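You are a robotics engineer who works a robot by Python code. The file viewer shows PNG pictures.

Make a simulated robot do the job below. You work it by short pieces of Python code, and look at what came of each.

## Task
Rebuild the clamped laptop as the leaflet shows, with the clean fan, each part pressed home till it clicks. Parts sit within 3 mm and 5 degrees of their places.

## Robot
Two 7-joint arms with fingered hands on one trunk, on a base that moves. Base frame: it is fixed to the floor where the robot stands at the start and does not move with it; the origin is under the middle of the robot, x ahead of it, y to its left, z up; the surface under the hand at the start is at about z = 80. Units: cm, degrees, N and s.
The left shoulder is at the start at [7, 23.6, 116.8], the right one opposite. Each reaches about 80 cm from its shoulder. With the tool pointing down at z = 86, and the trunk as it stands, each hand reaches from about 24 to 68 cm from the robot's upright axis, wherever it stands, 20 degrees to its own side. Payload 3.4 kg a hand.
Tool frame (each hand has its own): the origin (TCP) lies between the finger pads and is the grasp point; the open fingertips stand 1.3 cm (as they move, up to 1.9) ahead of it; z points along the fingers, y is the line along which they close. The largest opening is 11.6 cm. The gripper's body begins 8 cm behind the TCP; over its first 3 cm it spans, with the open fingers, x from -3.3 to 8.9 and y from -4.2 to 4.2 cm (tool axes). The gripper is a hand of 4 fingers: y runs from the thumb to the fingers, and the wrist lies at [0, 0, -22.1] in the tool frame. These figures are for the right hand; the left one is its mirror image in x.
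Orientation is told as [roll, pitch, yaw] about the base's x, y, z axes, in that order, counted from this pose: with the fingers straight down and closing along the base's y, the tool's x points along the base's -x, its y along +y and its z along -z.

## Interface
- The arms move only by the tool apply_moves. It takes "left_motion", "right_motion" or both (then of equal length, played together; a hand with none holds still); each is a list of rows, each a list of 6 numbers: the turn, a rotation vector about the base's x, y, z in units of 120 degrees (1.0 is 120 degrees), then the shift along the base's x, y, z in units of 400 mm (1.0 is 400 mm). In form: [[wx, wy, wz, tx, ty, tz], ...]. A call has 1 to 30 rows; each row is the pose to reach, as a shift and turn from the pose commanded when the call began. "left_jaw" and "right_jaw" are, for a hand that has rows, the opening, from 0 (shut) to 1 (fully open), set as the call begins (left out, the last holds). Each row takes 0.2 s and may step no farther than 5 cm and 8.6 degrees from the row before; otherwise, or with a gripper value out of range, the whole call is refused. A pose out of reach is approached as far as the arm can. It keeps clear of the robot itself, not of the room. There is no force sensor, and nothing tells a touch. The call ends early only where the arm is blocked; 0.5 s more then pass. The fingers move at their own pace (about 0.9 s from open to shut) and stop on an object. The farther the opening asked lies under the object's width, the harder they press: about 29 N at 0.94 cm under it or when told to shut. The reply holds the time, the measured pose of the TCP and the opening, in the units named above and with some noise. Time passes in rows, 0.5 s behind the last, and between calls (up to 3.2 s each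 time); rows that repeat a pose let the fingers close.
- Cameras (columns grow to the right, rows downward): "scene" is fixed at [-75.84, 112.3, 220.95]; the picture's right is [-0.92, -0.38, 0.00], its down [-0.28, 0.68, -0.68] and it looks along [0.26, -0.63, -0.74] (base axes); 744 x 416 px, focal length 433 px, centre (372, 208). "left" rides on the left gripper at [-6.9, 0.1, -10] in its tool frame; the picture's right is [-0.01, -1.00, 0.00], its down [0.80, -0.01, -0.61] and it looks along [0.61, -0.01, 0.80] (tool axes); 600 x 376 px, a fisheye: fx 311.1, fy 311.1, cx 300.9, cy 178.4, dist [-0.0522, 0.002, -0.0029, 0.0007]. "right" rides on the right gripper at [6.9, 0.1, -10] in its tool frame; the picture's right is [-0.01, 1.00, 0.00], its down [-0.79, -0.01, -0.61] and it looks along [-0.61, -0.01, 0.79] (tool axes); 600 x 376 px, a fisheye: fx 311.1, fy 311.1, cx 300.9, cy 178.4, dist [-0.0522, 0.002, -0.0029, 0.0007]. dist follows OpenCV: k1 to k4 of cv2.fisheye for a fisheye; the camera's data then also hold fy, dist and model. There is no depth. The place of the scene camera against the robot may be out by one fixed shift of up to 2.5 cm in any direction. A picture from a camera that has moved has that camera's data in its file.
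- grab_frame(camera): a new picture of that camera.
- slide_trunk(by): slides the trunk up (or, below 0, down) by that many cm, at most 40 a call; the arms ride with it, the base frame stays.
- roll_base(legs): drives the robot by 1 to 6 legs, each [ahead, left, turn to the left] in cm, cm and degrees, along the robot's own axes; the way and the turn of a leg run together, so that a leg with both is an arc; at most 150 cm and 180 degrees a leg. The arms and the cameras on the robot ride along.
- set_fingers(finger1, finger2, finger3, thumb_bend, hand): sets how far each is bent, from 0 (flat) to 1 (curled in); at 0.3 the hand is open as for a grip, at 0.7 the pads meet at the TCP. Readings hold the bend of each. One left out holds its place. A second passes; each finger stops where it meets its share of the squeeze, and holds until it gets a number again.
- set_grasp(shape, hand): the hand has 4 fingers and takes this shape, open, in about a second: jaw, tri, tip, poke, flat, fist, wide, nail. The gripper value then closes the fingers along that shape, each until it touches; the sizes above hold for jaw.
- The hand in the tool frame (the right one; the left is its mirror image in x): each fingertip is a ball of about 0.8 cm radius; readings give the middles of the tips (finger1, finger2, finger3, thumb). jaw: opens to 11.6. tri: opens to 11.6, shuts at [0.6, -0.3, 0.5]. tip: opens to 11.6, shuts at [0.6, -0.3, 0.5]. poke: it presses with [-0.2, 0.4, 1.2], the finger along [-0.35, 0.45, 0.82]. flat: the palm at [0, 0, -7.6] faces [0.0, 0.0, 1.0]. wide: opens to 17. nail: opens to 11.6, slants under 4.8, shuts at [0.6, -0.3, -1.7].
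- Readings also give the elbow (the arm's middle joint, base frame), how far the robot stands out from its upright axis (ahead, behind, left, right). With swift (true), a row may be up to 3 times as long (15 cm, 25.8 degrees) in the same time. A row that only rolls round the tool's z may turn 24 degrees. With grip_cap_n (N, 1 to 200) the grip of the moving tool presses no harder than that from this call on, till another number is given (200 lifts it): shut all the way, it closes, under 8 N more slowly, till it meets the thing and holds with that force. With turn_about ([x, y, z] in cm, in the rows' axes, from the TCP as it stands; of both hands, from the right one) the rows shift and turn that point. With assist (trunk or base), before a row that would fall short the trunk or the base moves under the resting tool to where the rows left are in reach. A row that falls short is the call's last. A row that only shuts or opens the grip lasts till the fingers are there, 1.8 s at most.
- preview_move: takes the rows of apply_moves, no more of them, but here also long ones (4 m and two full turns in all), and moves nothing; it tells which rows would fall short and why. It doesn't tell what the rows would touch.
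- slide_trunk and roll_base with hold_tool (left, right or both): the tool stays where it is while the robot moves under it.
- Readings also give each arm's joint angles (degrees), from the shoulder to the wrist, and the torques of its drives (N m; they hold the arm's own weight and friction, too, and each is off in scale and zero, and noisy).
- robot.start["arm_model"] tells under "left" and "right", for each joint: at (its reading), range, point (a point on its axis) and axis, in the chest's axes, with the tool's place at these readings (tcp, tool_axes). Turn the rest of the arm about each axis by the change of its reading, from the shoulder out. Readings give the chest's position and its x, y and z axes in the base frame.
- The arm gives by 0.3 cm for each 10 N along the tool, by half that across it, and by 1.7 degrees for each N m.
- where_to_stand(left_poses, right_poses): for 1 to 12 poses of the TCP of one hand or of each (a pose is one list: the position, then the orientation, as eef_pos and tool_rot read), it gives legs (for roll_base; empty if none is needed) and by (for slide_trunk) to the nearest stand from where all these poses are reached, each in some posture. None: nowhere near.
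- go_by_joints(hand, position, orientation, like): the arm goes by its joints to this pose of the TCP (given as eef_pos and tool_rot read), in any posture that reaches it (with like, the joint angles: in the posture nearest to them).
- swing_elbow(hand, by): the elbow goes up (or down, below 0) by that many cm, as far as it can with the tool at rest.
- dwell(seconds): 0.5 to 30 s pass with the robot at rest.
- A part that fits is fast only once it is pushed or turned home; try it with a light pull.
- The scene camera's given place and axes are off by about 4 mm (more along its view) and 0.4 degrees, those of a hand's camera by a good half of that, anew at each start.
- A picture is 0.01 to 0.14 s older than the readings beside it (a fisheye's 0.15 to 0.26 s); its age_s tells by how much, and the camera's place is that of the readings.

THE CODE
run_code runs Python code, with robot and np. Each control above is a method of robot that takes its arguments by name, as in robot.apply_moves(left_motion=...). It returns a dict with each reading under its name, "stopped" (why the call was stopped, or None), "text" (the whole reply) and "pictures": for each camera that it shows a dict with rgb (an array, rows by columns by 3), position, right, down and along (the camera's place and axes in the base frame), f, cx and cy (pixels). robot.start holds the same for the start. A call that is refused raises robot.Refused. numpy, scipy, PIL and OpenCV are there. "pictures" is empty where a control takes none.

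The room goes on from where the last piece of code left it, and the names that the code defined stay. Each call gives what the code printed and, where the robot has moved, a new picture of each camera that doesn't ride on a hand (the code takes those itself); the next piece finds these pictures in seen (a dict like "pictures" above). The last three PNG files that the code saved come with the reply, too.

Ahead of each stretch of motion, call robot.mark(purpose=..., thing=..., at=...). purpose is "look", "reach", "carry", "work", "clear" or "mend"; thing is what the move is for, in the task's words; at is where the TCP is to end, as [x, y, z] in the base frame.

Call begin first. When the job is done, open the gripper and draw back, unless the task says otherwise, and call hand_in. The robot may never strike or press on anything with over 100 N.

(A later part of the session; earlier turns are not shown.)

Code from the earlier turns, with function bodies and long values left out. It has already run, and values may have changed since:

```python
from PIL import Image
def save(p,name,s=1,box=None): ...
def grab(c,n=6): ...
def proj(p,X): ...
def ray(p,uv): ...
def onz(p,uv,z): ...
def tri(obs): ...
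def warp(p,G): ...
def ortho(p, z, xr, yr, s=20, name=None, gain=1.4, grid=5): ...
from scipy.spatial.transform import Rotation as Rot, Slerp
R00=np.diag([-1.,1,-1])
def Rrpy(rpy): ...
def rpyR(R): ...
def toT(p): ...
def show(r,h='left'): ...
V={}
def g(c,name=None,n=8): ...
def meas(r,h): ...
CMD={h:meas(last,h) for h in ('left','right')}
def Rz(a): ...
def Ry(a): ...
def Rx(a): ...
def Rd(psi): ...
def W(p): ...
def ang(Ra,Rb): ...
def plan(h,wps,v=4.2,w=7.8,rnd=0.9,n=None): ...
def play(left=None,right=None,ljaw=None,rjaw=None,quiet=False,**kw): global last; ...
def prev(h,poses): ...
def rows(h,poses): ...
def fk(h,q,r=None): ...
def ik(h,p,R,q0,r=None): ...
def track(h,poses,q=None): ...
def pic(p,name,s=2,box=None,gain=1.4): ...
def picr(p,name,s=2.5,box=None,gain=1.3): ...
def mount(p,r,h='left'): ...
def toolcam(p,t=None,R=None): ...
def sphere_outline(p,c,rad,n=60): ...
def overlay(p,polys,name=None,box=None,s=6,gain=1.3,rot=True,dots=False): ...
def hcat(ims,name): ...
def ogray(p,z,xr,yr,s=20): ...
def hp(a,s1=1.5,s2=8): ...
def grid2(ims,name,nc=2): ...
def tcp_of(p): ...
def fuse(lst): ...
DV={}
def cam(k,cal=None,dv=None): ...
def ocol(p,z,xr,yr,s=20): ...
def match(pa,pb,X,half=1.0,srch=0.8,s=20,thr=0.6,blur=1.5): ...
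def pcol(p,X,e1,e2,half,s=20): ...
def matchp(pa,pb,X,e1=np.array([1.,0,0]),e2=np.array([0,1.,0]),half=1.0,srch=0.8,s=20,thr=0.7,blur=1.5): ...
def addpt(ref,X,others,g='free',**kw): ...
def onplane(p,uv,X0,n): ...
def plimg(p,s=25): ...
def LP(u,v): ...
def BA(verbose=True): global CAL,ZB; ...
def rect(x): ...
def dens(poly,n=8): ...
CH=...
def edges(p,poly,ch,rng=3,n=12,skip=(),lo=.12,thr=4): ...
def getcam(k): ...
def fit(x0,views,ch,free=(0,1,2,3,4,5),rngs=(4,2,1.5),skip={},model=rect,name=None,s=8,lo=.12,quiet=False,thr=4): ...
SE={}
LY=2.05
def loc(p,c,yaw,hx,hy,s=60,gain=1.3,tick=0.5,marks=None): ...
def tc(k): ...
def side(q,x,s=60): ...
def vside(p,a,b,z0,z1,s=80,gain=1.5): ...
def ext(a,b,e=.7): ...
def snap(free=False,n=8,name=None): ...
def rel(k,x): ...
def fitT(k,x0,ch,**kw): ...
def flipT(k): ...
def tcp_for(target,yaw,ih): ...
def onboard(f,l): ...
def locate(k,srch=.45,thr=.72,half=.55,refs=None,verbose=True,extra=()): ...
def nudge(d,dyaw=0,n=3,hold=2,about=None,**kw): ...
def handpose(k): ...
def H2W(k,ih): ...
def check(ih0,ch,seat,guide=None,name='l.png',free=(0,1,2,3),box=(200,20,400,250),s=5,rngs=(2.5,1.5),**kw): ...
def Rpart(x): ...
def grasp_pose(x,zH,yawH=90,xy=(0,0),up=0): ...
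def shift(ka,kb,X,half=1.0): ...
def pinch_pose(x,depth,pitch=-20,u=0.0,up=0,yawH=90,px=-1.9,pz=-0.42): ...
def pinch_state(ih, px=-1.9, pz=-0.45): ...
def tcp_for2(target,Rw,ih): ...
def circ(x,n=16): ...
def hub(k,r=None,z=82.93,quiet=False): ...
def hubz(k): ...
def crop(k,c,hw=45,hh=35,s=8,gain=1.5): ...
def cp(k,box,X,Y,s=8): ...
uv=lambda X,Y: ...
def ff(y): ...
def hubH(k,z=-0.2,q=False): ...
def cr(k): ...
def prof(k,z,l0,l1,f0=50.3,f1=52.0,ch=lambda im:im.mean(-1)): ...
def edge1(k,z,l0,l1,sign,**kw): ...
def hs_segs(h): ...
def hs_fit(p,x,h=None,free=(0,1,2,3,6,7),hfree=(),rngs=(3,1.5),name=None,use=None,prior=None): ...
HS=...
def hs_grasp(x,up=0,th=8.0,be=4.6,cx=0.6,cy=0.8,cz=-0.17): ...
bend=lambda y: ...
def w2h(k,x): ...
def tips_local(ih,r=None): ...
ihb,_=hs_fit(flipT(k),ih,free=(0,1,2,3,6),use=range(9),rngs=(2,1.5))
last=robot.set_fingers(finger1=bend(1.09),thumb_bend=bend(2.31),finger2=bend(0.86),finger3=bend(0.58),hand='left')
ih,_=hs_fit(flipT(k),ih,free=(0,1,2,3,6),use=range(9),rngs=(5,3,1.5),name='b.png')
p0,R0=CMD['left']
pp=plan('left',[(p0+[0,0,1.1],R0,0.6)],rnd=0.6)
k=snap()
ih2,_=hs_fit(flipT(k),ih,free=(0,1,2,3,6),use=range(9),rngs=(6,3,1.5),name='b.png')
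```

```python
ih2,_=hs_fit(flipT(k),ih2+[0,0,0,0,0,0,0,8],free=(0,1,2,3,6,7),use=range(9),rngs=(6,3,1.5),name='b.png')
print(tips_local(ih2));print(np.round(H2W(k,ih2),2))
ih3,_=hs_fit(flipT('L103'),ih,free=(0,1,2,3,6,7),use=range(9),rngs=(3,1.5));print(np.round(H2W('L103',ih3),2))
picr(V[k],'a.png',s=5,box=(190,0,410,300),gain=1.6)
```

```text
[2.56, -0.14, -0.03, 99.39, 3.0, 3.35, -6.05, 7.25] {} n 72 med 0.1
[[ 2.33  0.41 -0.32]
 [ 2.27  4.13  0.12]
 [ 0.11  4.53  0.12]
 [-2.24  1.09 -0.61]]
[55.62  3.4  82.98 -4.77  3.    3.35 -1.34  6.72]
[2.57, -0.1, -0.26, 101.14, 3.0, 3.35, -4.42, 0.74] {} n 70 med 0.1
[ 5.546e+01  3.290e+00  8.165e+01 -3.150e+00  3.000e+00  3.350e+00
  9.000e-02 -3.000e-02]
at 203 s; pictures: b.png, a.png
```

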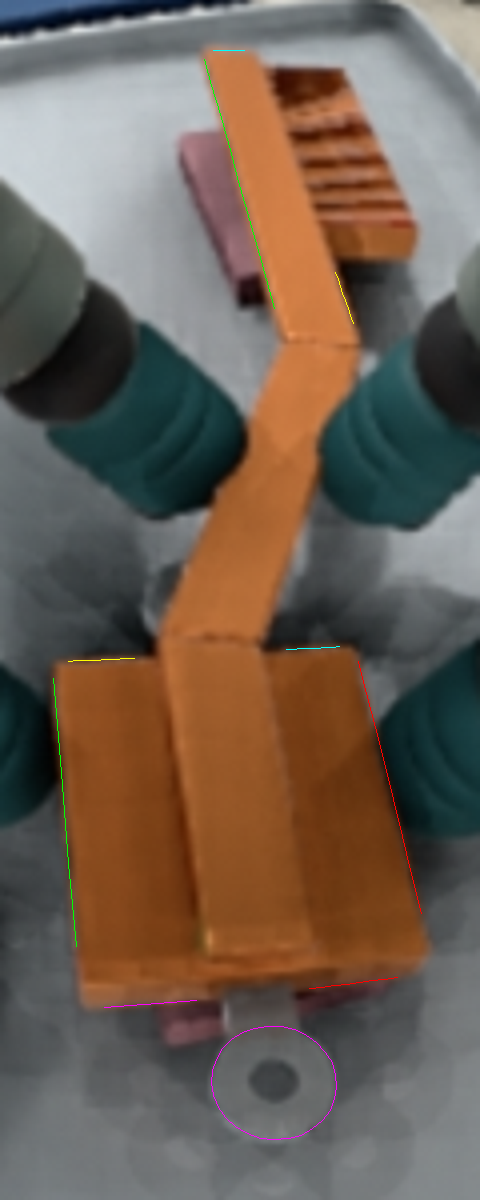

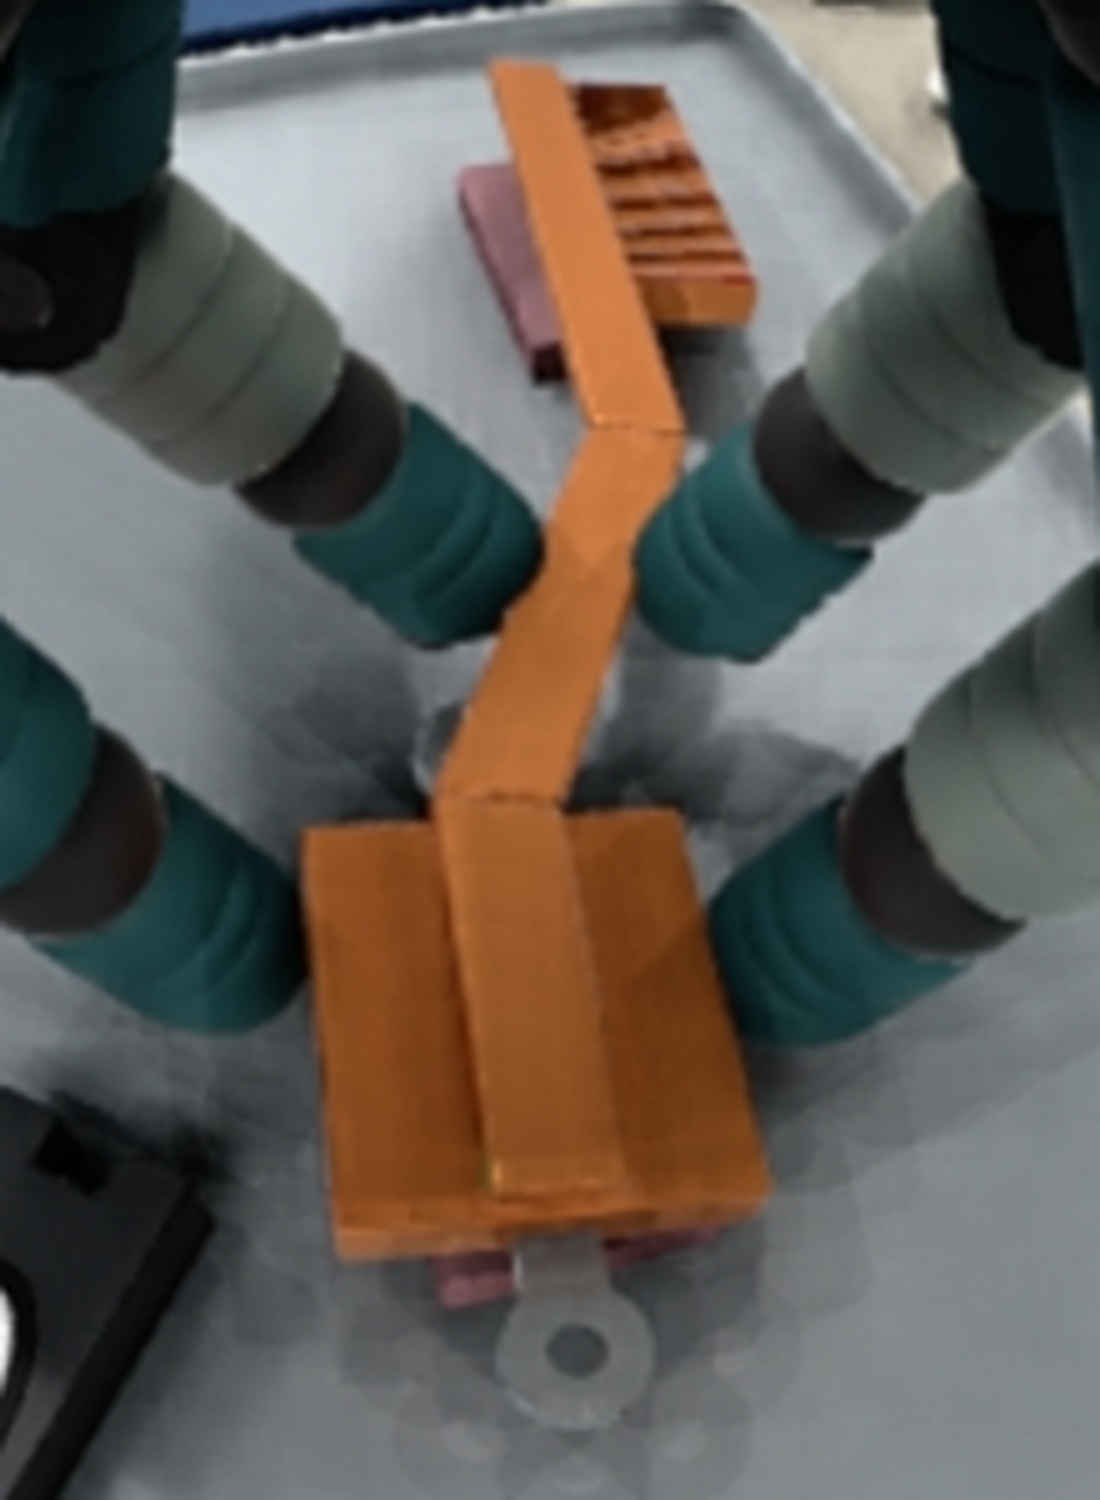

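```python
print(last['left_bend'])
robot.mark(purpose='mend',thing='heat sink',at=W([56.3,5.8,82.1]))
nudge([0,0,-1.1],n=4,hold=2)
k=snap();ih,_=hs_fit(flipT(k),(ih2+ih3)/2,free=(0,1,2,3,6,7),use=range(9),rngs=(6,3,1.5),name='b.png')
print(tips_local(ih));print(np.round(H2W(k,ih),2));print(last['left_bend'])
```

```text
[0.61, 0.65, 0.7, 0.59]
t 204.4 stopped None | posT [56.38  5.72 82.22] rpyT [-1.000e-01  4.600e+00 -1.043e+02] w 2.83
  q [67.0, 28.6, -83.8, 94.0, 66.6, -90.0, 50.6] tq [15.39, 0.38, 3.41, 2.32, 0.12, 0.09, 0.0] tips [[-1.85, 2.04, 0.68], [1.94, 1.56, 0.64], [1.91, -0.71, 0.43], [-1.9, -2.31, 0.44]]
  err [-0.08 -0.09  0.23] [ 0.   0.1 -0.1]
L105 tcp [56.33  5.77 82.25] [-1.000e-01  4.600e+00 -1.042e+02] -cmd [-0.13 -0.04  0.26]
[2.58, -0.07, -0.11, 99.73, 3.0, 3.35, -3.68, 6.78] {} n 71 med 0.1
[[ 2.25  0.39 -0.28]
 [ 2.39  4.2   0.02]
 [ 0.13  4.54 -0.01]
 [-2.04  1.06 -0.51]]
[55.63  3.31 81.93 -4.51  3.    3.35  0.88  6.08]
[0.61, 0.64, 0.7, 0.58]
at 204 s; pictures: scene, b.png
```

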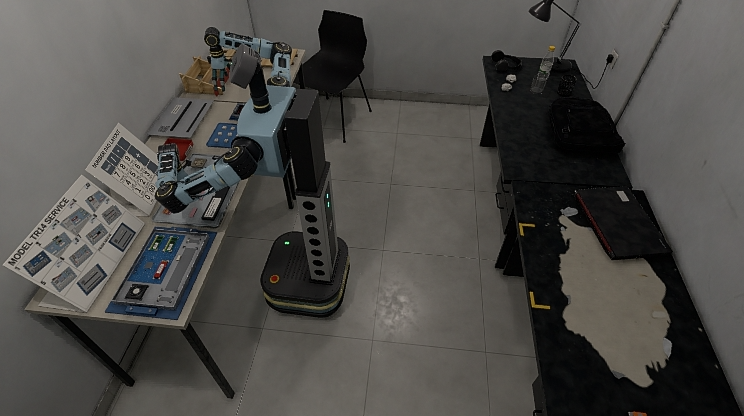

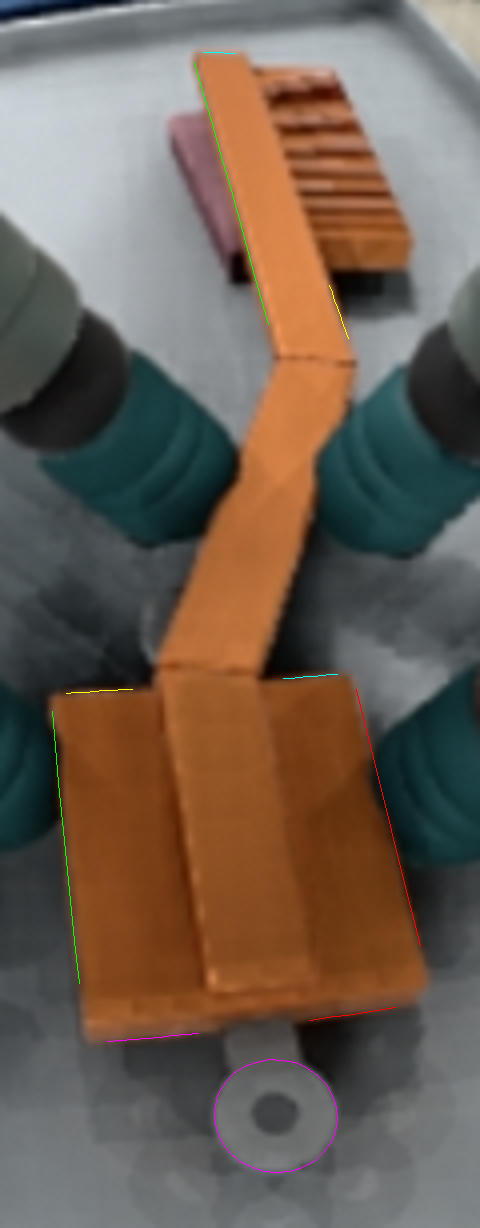

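```python
play(left=[CMD['left']]*3,ljaw=0.33,quiet=True)
k=snap();ih,_=hs_fit(flipT(k),ih*[1,1,1,1,1,1,0,0]+[0,0,-0.25,0,0,0,-4.5,1],free=(0,1,2,3,6,7),use=range(9),rngs=(8,4,1.5),name='b.png')
print(tips_local(ih));xw=H2W(k,ih);print(np.round(xw,2));show(last)
xw[6:]=0
pg,Rg=hs_grasp(xw,0,th=11,be=3.9,cx=0.15,cy=0.7,cz=-0.15);t_,RH=handpose(k)
print('move',np.round(pg-t_,2),np.round(np.degrees(Rot.from_matrix(Rg@(RH@R00).T).as_rotvec()),1))
```

```text
L106 tcp [56.34  5.68 82.18] [-1.000e-01  4.700e+00 -1.041e+02] -cmd [-0.12 -0.13  0.19]
[2.59, -0.17, -0.21, 99.19, 3.0, 3.35, -4.62, 0.23] {} n 72 med 0.08
[[ 3.03  0.17 -0.3 ]
 [ 3.58  3.97  0.02]
 [-1.79  4.83  0.07]
 [-2.45  1.17 -0.06]]
[ 5.555e+01  3.230e+00  8.177e+01 -4.970e+00  3.000e+00  3.350e+00
  3.000e-02 -3.700e-01]
t 205.8 stopped None | posT [56.49  5.66 82.16] rpyT [  -0.2    4.6 -104. ] w 3.96
  q [67.0, 28.6, -83.9, 93.9, 66.6, -90.0, 50.6] tq [16.57, -0.12, 4.04, 2.55, 0.06, -0.08, -0.05] tips [[-1.96, 2.8, 0.53], [1.89, 2.73, 0.52], [1.88, -2.7, 0.52], [-1.83, -2.77, 0.35]]
move [-0.07  0.03  0.08] [-0.8  0.1 -1.8]
at 206 s; pictures: scene, b.png
```

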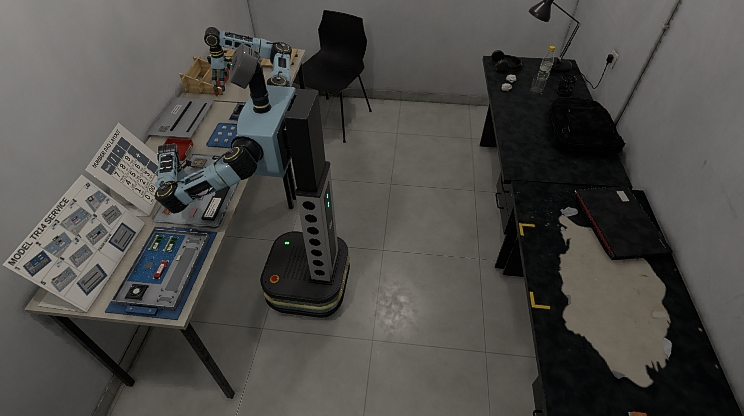

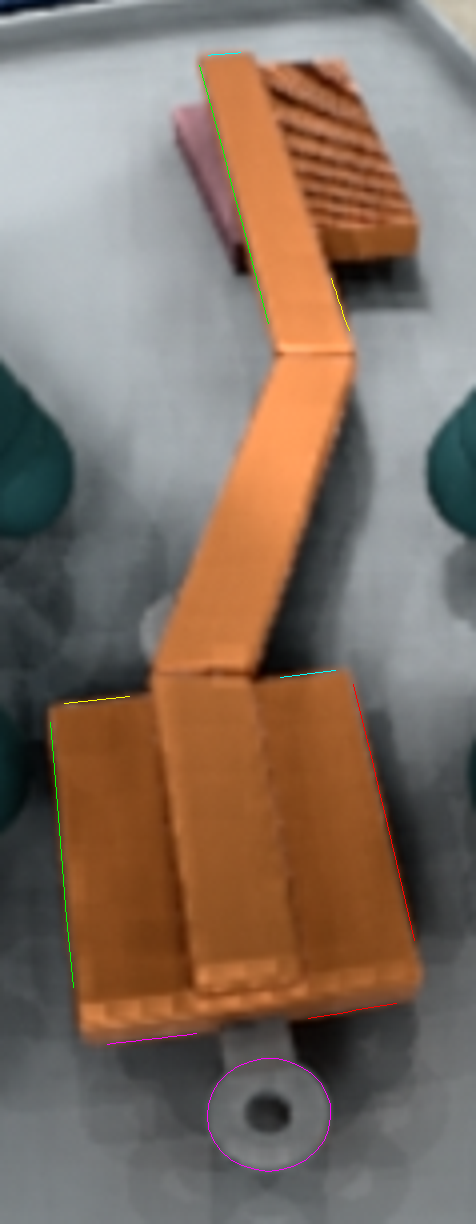

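```python
p0,R0=CMD['left'];dR=Rg@(RH@R00).T
play(left=[(p0+[-0.02,0.0,0.03],dR@R0)]*2,quiet=True)
play(left=[CMD['left']]*5,ljaw=0.0,grip_cap_n=12)
k=snap();ih,_=hs_fit(flipT(k),ih+[0,0.1,0,2,0,0,0.7,0],free=(0,1,2,3,6,7),use=range(9),rngs=(8,4,1.5),name='b.png')
print(tips_local(ih));xw=H2W(k,ih);print(np.round(xw,2));print(last['left_bend'])
picr(V[k],'a.png',s=5,box=(190,0,410,230),gain=1.6)
```

```text
t 208.4 stopped None | posT [56.47  5.64 82.17] rpyT [   0.     3.6 -106. ] w 2.33
  q [66.8, 29.4, -83.6, 94.6, 66.8, -89.0, 48.6] tq [16.34, 0.82, 4.16, 3.06, 0.06, -0.03, -0.06] tips [[-1.95, 1.85, 0.42], [1.89, 1.29, 0.4], [1.89, -0.88, 0.44], [-1.85, -2.29, 0.45]]
  err [ 0.03 -0.17  0.15] [-0.2  0.2  0.1]
L107 tcp [56.29  5.65 82.22] [   0.     3.7 -106. ] -cmd [-0.15 -0.16  0.2 ]
[2.52, -0.06, -0.24, 101.99, 3.0, 3.35, -3.58, 1.3] {} n 66 med 0.1
[[ 1.99  0.17 -0.13]
 [ 2.23  4.04  0.14]
 [ 0.11  4.49  0.08]
 [-2.04  1.13 -0.19]]
[ 5.555e+01  3.260e+00  8.182e+01 -4.050e+00  3.000e+00  3.350e+00
  3.000e-02  5.000e-01]
[0.62, 0.67, 0.7, 0.59]
at 208 s; pictures: scene, b.png, a.png
```

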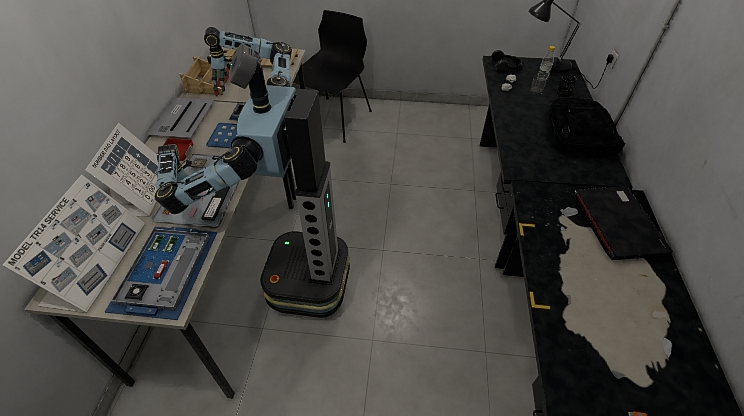

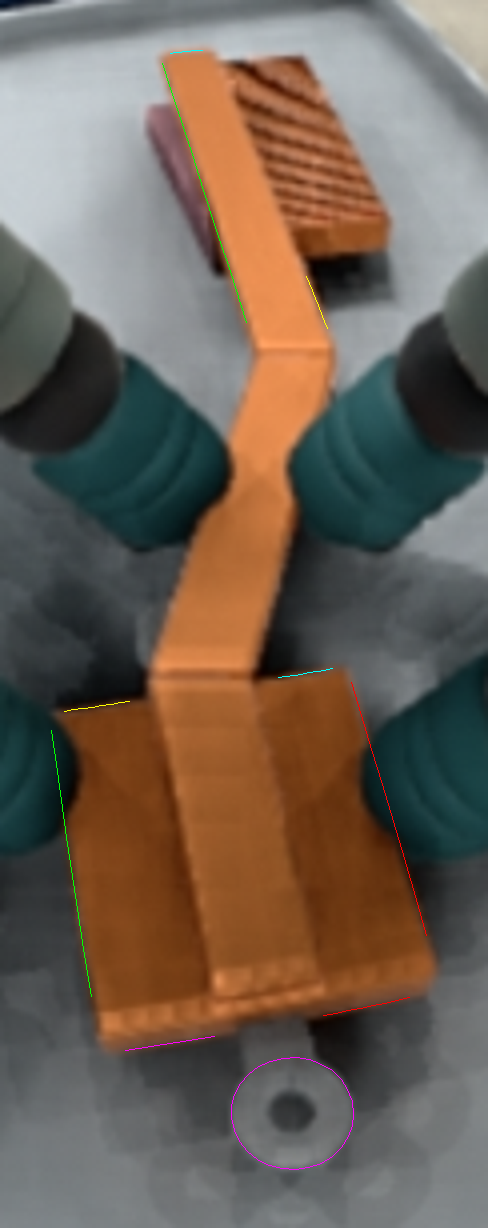

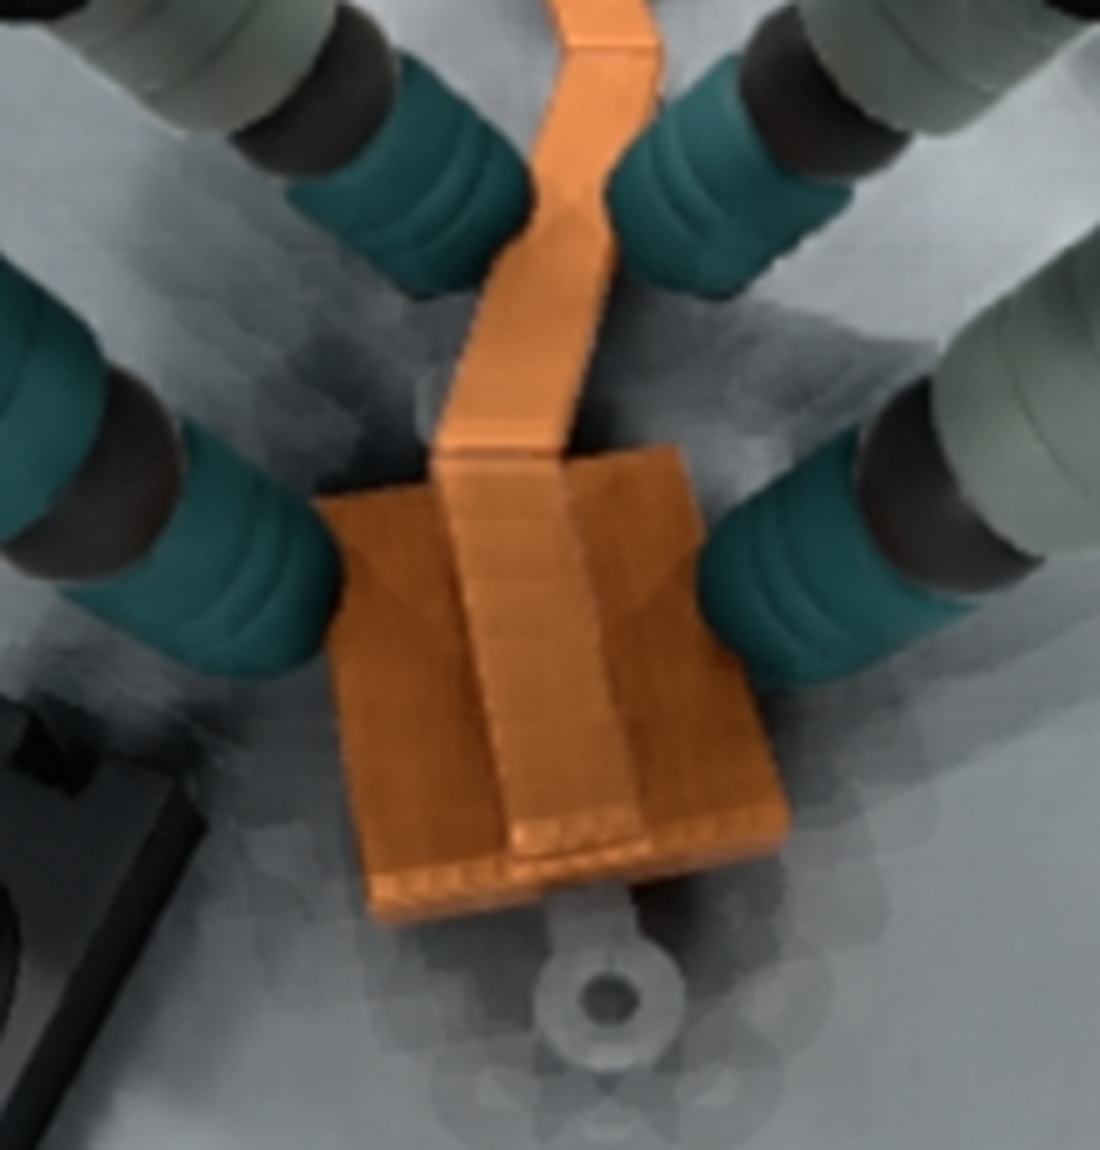

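```python
robot.mark(purpose='carry',thing='heat sink',at=W([52.7,46.7,83.5]))
p0,R0=CMD['left']
pp=plan('left',[(p0+[0,0,1.3],R0,0.6)],rnd=0.6);play(left=pp+[pp[-1]]*2)
k=snap();ih2,_=hs_fit(flipT(k),ih,free=(0,1,2,3,6,7),use=range(9),rngs=(6,3,1.5),name='b.png')
print(tips_local(ih2));print(np.round(H2W(k,ih2),2))
picr(V[k],'a.png',s=5,box=(190,0,410,230),gain=1.6)
```

```text
t 209.7 stopped None | posT [56.34  5.86 83.37] rpyT [   0.     3.6 -106. ] w 2.26
  q [67.6, 29.9, -82.7, 95.7, 67.8, -90.4, 48.7] tq [17.44, -0.46, 4.21, 2.52, 0.01, -0.03, -0.04] tips [[-1.95, 1.85, 0.42], [1.91, 1.19, 0.35], [1.89, -0.88, 0.44], [-1.85, -2.29, 0.45]]
  err [-0.1   0.05  0.05] [-0.2  0.2  0.1]
L108 tcp [56.35  5.81 83.3 ] [ 1.00e-01  3.60e+00 -1.06e+02] -cmd [-0.09 -0.   -0.02]
[2.52, -0.07, -0.23, 102.21, 3.0, 3.35, -4.26, 0.83] {} n 66 med 0.1
[[ 2.    0.17 -0.15]
 [ 2.17  4.06  0.22]
 [ 0.14  4.49  0.13]
 [-2.02  1.14 -0.16]]
[ 5.559e+01  3.420e+00  8.291e+01 -3.850e+00  3.000e+00  3.350e+00
 -7.700e-01 -4.000e-02]
at 210 s; pictures: scene, b.png, a.png
```

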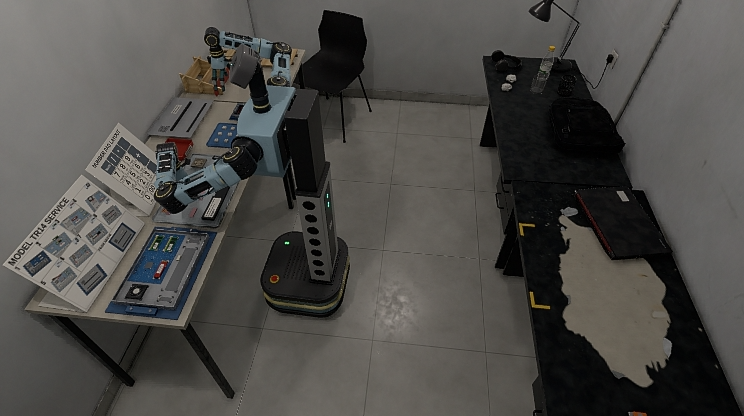

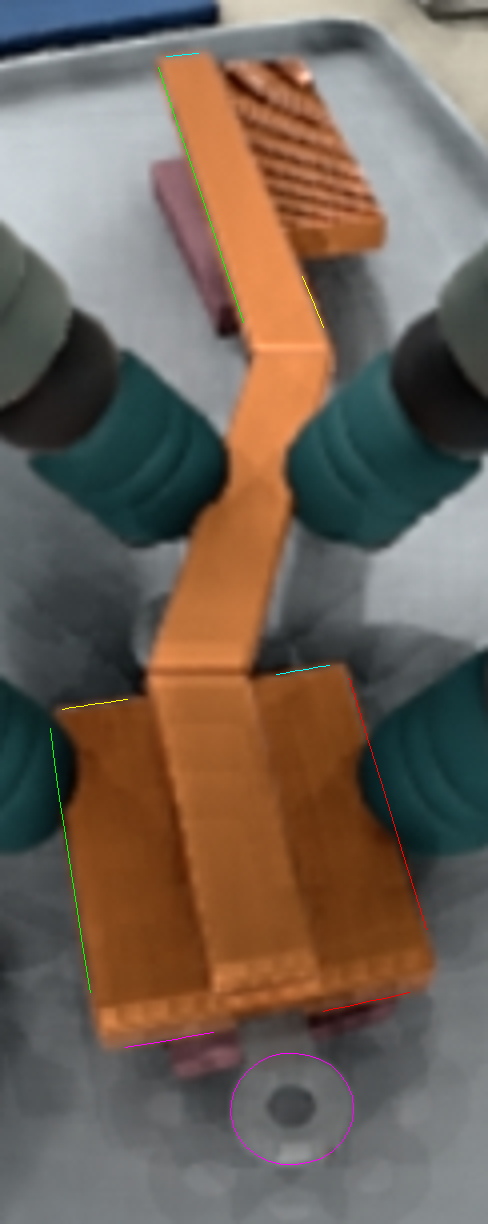

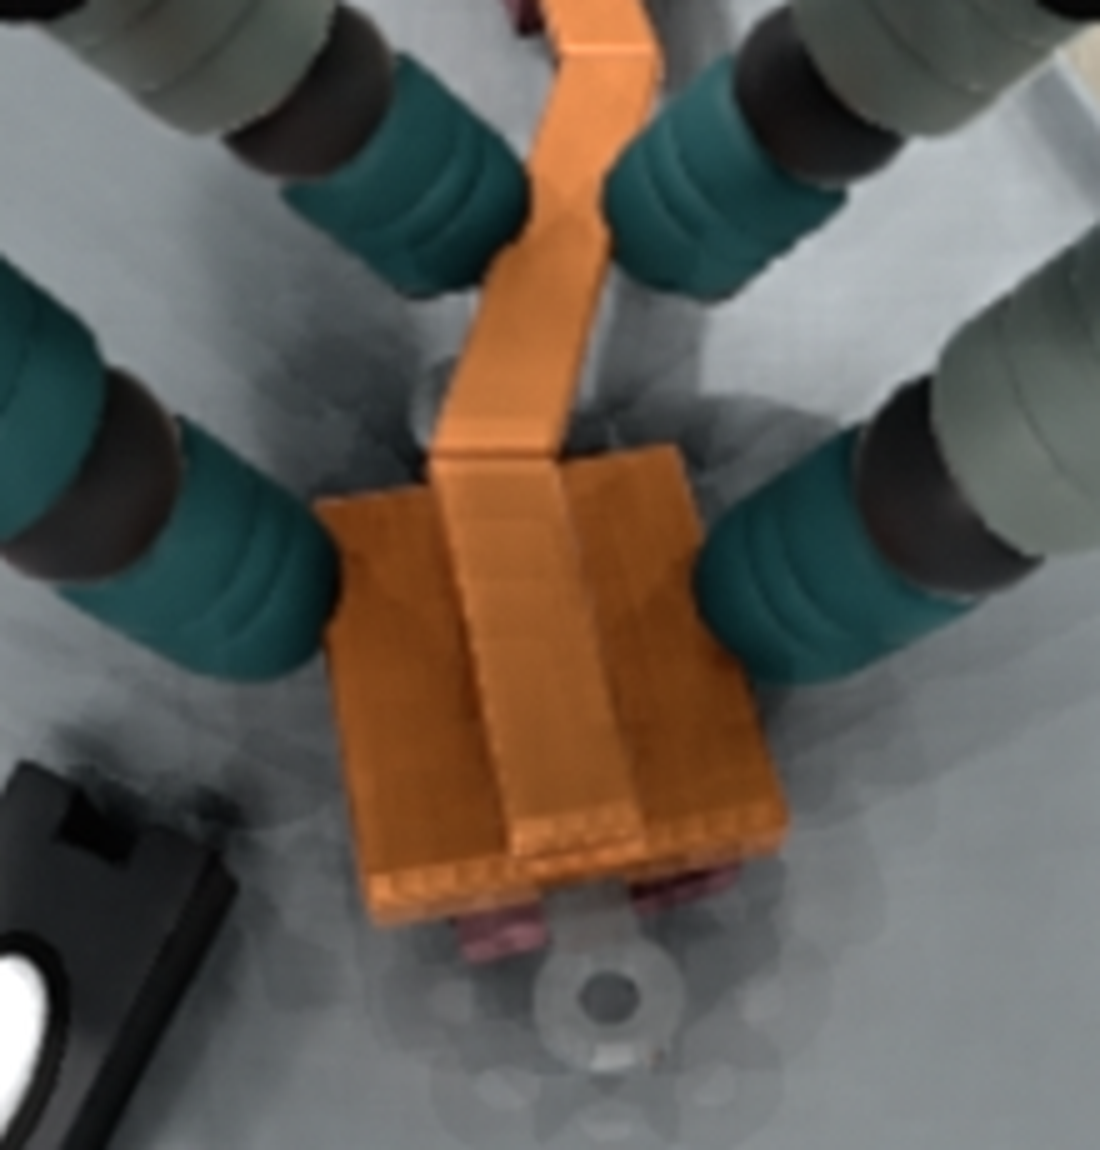

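```python
ih=ih2.copy();HSs=np.r_[SE['cpu'][:2],82.73]
pf,Rf=tcp_for(np.r_[HSs[:2],83.9],LY,ih);pf=pf+[0.15,-0.1,0];print(pf,rpyR(Rf))
p0,R0=CMD['left']
pp=plan('left',[(p0+[0,0,1.5],R0,1.5),(np.array([55.8,9,86.6]),R0,2.8),(pf+[0.2,-4,2.3],Rf,3.8),(pf+[0,0,1.3],Rf,2.5),(pf,Rf,1.0)])
print(len(pp),track('left',pp));play(left=pp+[pp[-1]]*2)
k=snap();locate(k);ih,_=hs_fit(flipT(k),ih,free=(0,1,2,3,6,7),use=range(9),rngs=(6,3,1.5),name='b.png')
print(tips_local(ih));x=H2W(k,ih);print(np.round(x,2),x[:3]-HSs)
picr(V[k],'a.png',s=5,box=(190,0,410,300),gain=1.6)
```

```text
[53.24162288 46.40726374 84.32180891] [-9.17321938e-02  4.33509265e+00 -1.00133867e+02]
16 (array([ 63.4,  80.7, -78.3,  88.8,  81.6, -75.3,  -1.1]), np.float64(0.0))
t 214.1 stopped None | posT [53.18 46.49 84.5 ] rpyT [  -0.2    4.1 -100.2] w 2.24
  q [59.2, 81.0, -73.3, 89.5, 81.1, -76.2, -1.2] tq [10.24, 5.54, 4.42, 0.85, -0.01, 0.04, 0.04] tips [[-1.95, 1.85, 0.42], [1.91, 1.19, 0.35], [1.89, -0.88, 0.44], [-1.92, -2.25, 0.29]]
  err [-0.07  0.08  0.18] [-0.2  0.1 -0.1]
L109 tcp [53.06 46.41 84.59] [  -0.2    4.1 -100.4] -cmd [-0.18  0.    0.26]
L109 located 12 inl 12 med 0.42 dv [ 0.15  0.24 -0.04  0.1   0.02  0.03] tcp-cmd [-0.03  0.24  0.22]
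[2.54, -0.05, -0.18, 102.47, 3.0, 3.35, -4.46, 0.98] {} n 57 med 0.1
[[ 1.98  0.19 -0.19]
 [ 2.17  4.08  0.18]
 [ 0.14  4.51  0.09]
 [-2.02  1.09 -0.06]]
[52.71 44.18 84.18  2.12  3.    3.35 -0.32  0.27] [0.12978904 0.11502913 1.44661828]
at 214 s; pictures: scene, b.png, a.png
```

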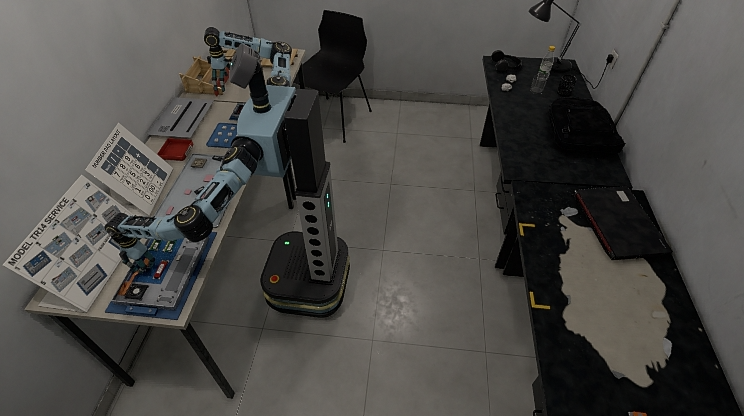

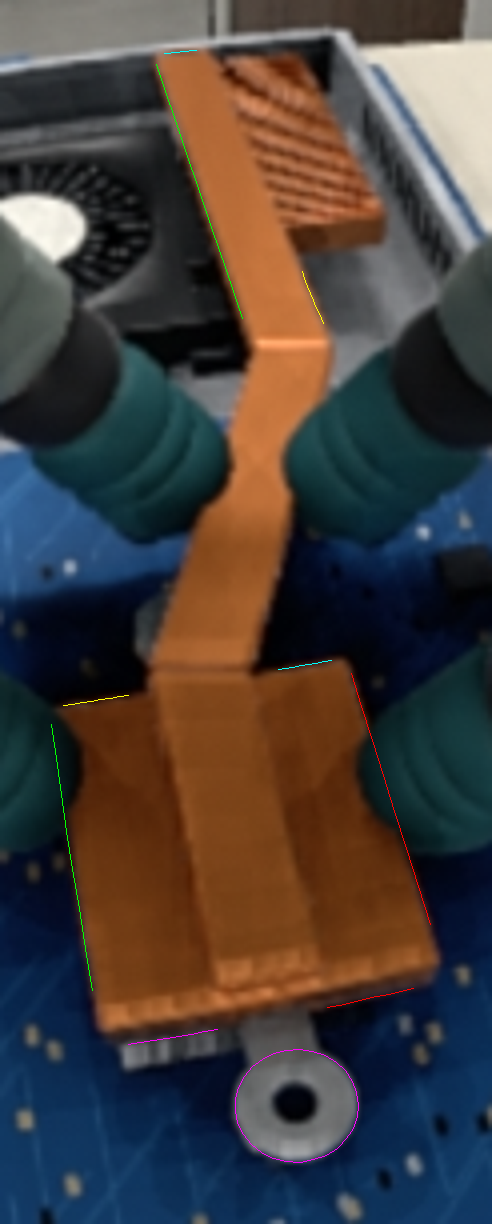

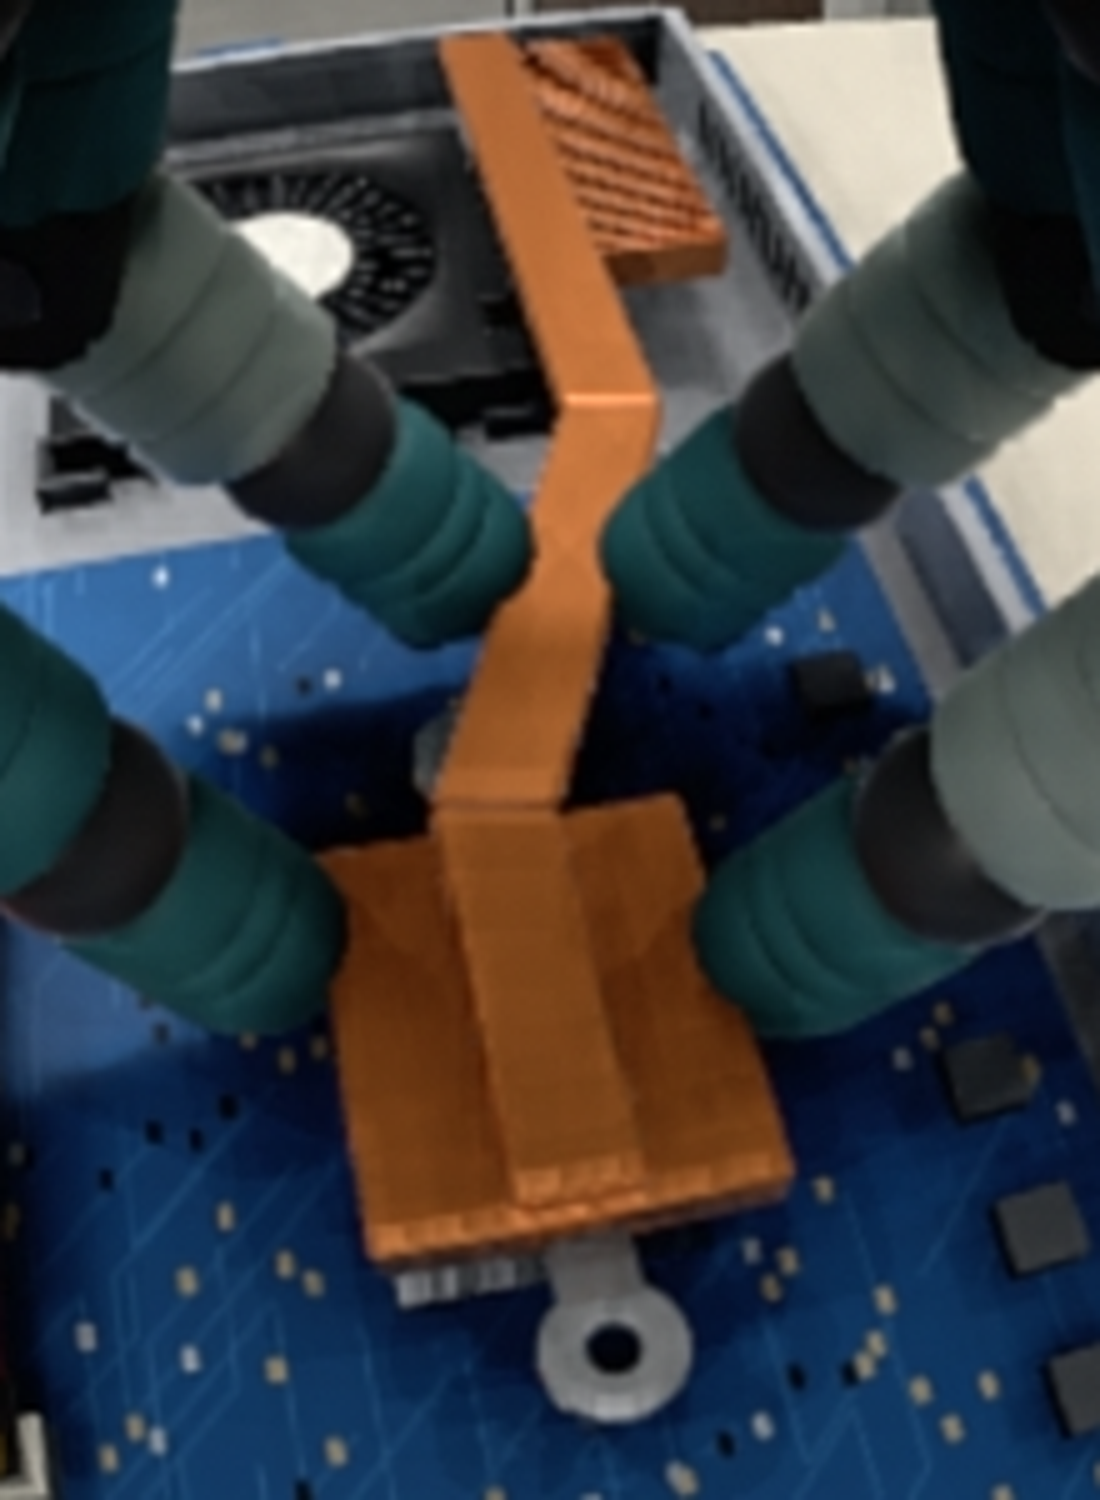

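```python
RP=np.array([52.674,41.455,82.8])
def local_match(k,refs=('L47','L57','L64'),thr=.75,verbose=True):
    M=[]
    for f in np.arange(49.2,56.6,.6):
        for l in np.arange(40.0,44.5,.6):
            X=np.array([f,l,82.09]);p=cam(k);u=proj(p,X)
            if not(8<u[1]):continue
            best=None
            for ref in refs:
                m=matchp(cam(ref),p,X,half=.5,srch=.35,thr=thr,blur=1.2)
                if m and (best is None or m[1]>best[1]):best=m
            if best:M.append((X,best[0]))
    if verbose:
        D=np.array([onz(cam(k),u,82.09)-X for X,u in M]);print(len(M),'median resid',np.round(np.median(D,0),3),np.round(np.median(abs(D-np.median(D,0)),0),3))
    return M
M=local_match(k);locate(k,extra=M);M=local_match(k)
def eye(k,ih):
    p=flipT(k);c=ih[:3]+Rpart(ih)@[0,-HS['ey'],HS['ez']]
    e=fit(np.r_[c,ih[3],0.53,0,ih[6],ih[7]],[p],'red' if False else 'rch',free=(0,1),rngs=(3,1.5),model=circ,lo=.05,skip={0:(2,3,4,5)},quiet=True)
    t,RH=handpose(k);return t+RH@e[:3]
CH['rch']=lambda im:im[...,0].astype(float)
x=H2W(k,ih);print(np.round(x,2),x[:3]-HSs);E=eye(k,ih);print('eye',E,E-RP)
a=loc(k,[52.67,41.45,82.09],LY,3.5,3,s=90,gain=2.2);b=loc('L47',[52.67,41.45,82.09],LY,3.5,3,s=90,gain=1.6)
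hcat([a,b],'a.png')
```

```text
27 median resid [-0.022  0.003  0.   ] [0.017 0.01  0.   ]
L109 located 39 inl 25 med 0.59 dv [ 0.18  0.23 -0.    0.05 -0.02 -0.1 ] tcp-cmd [-0.01  0.23  0.26]
27 median resid [-0.008 -0.     0.   ] [0.018 0.008 0.   ]
[52.73 44.16 84.22  1.99  3.    3.35 -0.38  0.23] [0.14770144 0.10196302 1.48842336]
eye [52.81095474 41.56481156 84.0071639 ] [0.13695474 0.10981156 1.2071639 ]
at 214 s; pictures: a.png
```

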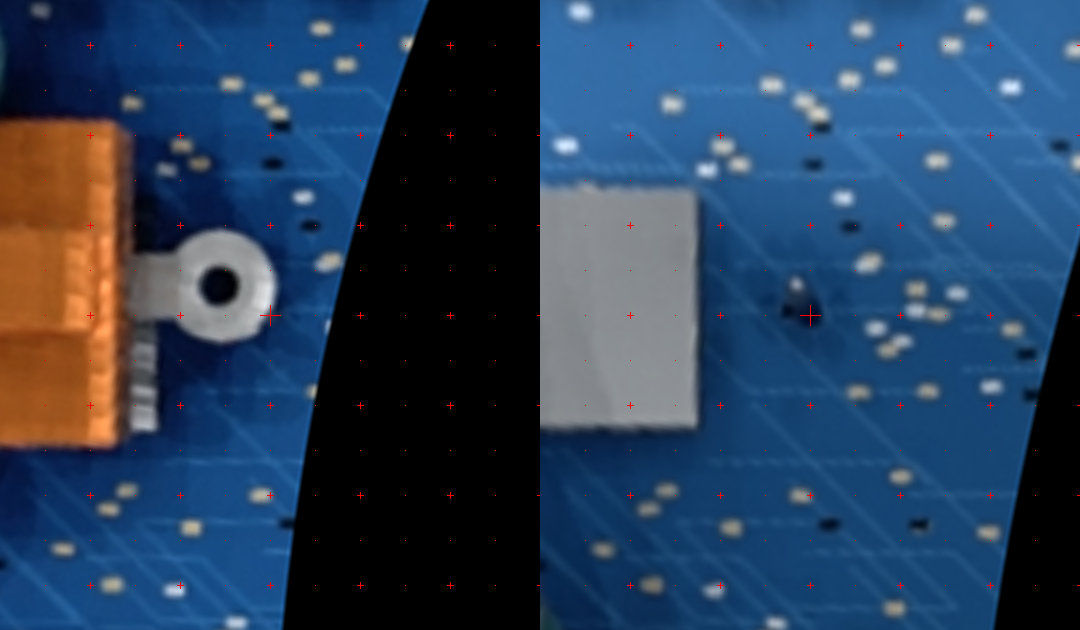

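```python
def hs_check(name='a.png'):
    global k,ih
    prevk=k;k=snap();DV[k]=DV[prevk]*0.5;locate(k,verbose=False);M=local_match(k,verbose=False);locate(k,extra=M);local_match(k)
    ih,_=hs_fit(flipT(k),ih,free=(0,1,2,3,6,7),use=range(9),rngs=(4,2,1.5));x=H2W(k,ih);E=eye(k,ih)
    print('part',np.round(x,2).tolist(),'off',np.round(x[:3]-HSs,2),'eye-pin',np.round(E-RP,2));print(tips_local(ih).tolist())
    a=np.linspace(0,2*np.pi,20);ring=RP+np.stack([.14*np.cos(a),.14*np.sin(a),0*a],1)
    u=proj(cam(k),RP);box=(int(u[0]-25),max(int(u[1]-20),0),int(u[0]+25),int(u[1]+25))
    hcat([overlay(cam(k),[ring],None,box=box,s=14,gain=2.5),Image.fromarray(np.clip(V[k]['rgb']*1.6,0,255).astype(np.uint8)).crop((200,0,400,300)).rotate(180).resize((500,750),Image.BICUBIC)],name)
nudge([-0.08,-0.08,-0.8],n=4,hold=2);hs_check()
```

```text
t 215.3 stopped None | posT [53.01 46.41 83.68] rpyT [  -0.2    4.1 -100.2] w 2.24
  q [58.4, 80.7, -73.7, 89.3, 80.9, -74.9, -0.9] tq [10.67, 5.5, 4.59, 1.17, 0.0, -0.01, -0.01] tips [[-1.95, 1.85, 0.42], [1.91, 1.19, 0.35], [1.89, -0.88, 0.44], [-1.79, -2.14, 0.37]]
  err [-0.15  0.09  0.16] [-0.2  0.1 -0.1]
L110 tcp [52.91 46.36 83.63] [  -0.2    4.  -100.3] -cmd [-0.25  0.03  0.11]
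L110 located 43 inl 25 med 0.57 dv [ 0.15  0.05  0.06  0.04 -0.06 -0.04] tcp-cmd [-0.11  0.08  0.18]
30 median resid [-0.003  0.     0.   ] [0.011 0.007 0.   ]
[2.53, -0.05, -0.19, 102.52, 3.0, 3.35, -4.34, 1.05] {} n 58 med 0.13
part [52.56, 43.94, 83.32, 2.12, 3.0, 3.35, -0.31, 0.32] off [-0.02 -0.12  0.59] eye-pin [-0.03 -0.12  0.31]
[[1.98, 0.18, -0.18], [2.17, 4.07, 0.19], [0.14, 4.5, 0.1], [-1.88, 1.19, -0.12]]
at 215 s; pictures: scene, a.png
```

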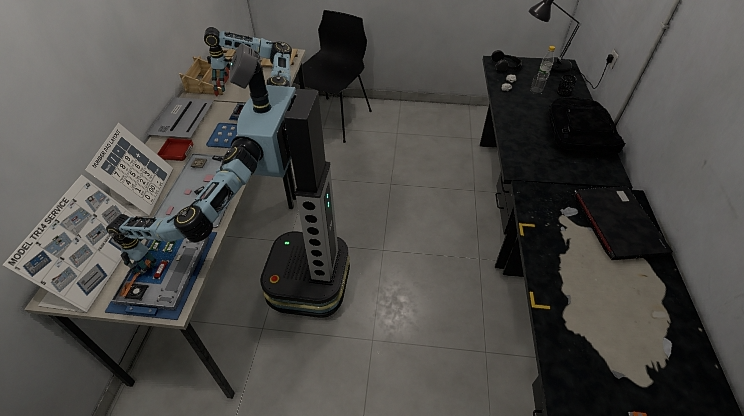

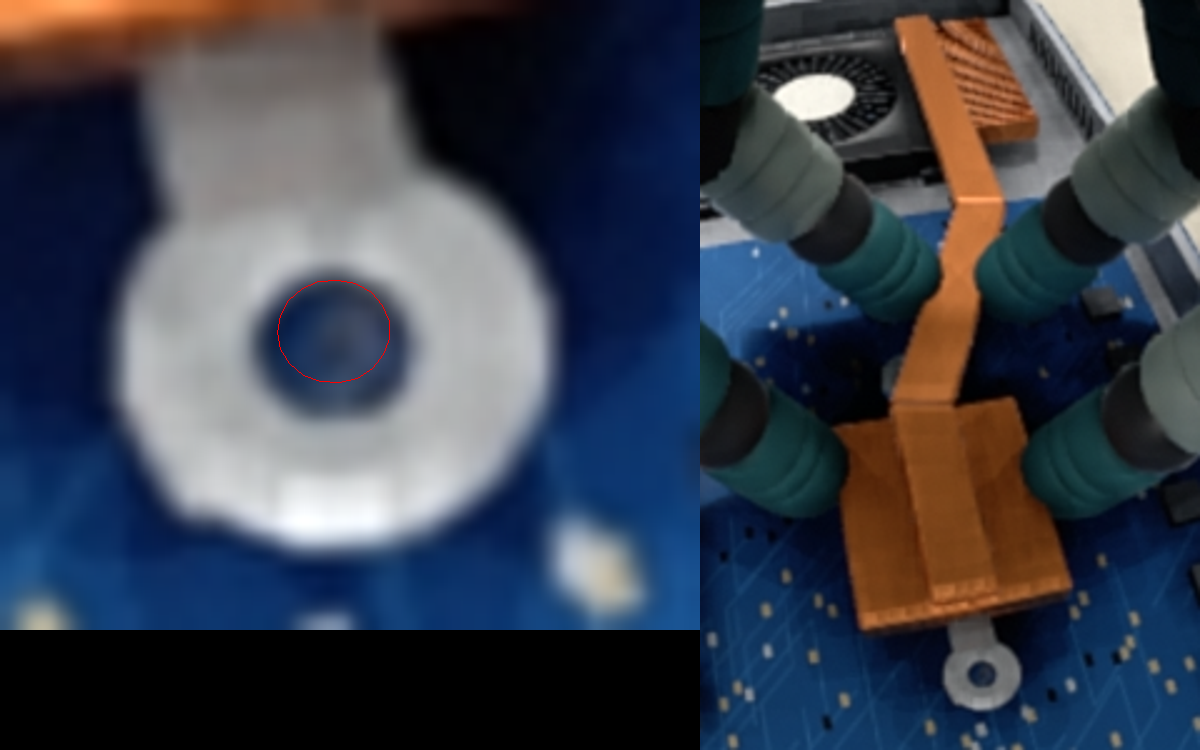

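```python
nudge([0.0,0.06,-0.3],n=3,hold=2);hs_check()
```

```text
t 216.5 stopped None | posT [53.13 46.4  83.4 ] rpyT [-1.000e-01  4.000e+00 -1.002e+02] w 2.26
  q [58.1, 80.5, -73.8, 88.9, 80.9, -74.5, -1.1] tq [9.4, 4.43, 3.85, 0.68, 0.09, -0.05, -0.11] tips [[-1.95, 1.85, 0.42], [1.91, 1.19, 0.35], [1.89, -0.88, 0.44], [-1.79, -2.14, 0.37]]
  err [-0.03  0.02  0.18] [-0.3  0.1 -0.1]
L111 tcp [53.05 46.32 83.5 ] [-1.000e-01  4.000e+00 -1.003e+02] -cmd [-0.12 -0.07  0.27]
L111 located 45 inl 26 med 0.6 dv [-0.    0.15 -0.01  0.09 -0.02 -0.07] tcp-cmd [-0.12  0.09  0.26]
30 median resid [-0.002  0.002  0.   ] [0.01  0.008 0.   ]
[2.52, -0.06, -0.16, 102.34, 3.0, 3.35, -4.65, 1.0] {} n 58 med 0.1
part [52.54, 44.03, 83.15, 1.95, 3.0, 3.35, -0.64, 0.21] off [-0.05 -0.03  0.42] eye-pin [-0.06 -0.03  0.15]
[[1.99, 0.16, -0.22], [2.16, 4.06, 0.17], [0.14, 4.49, 0.08], [-1.88, 1.17, -0.15]]
at 217 s; pictures: scene, a.png
```

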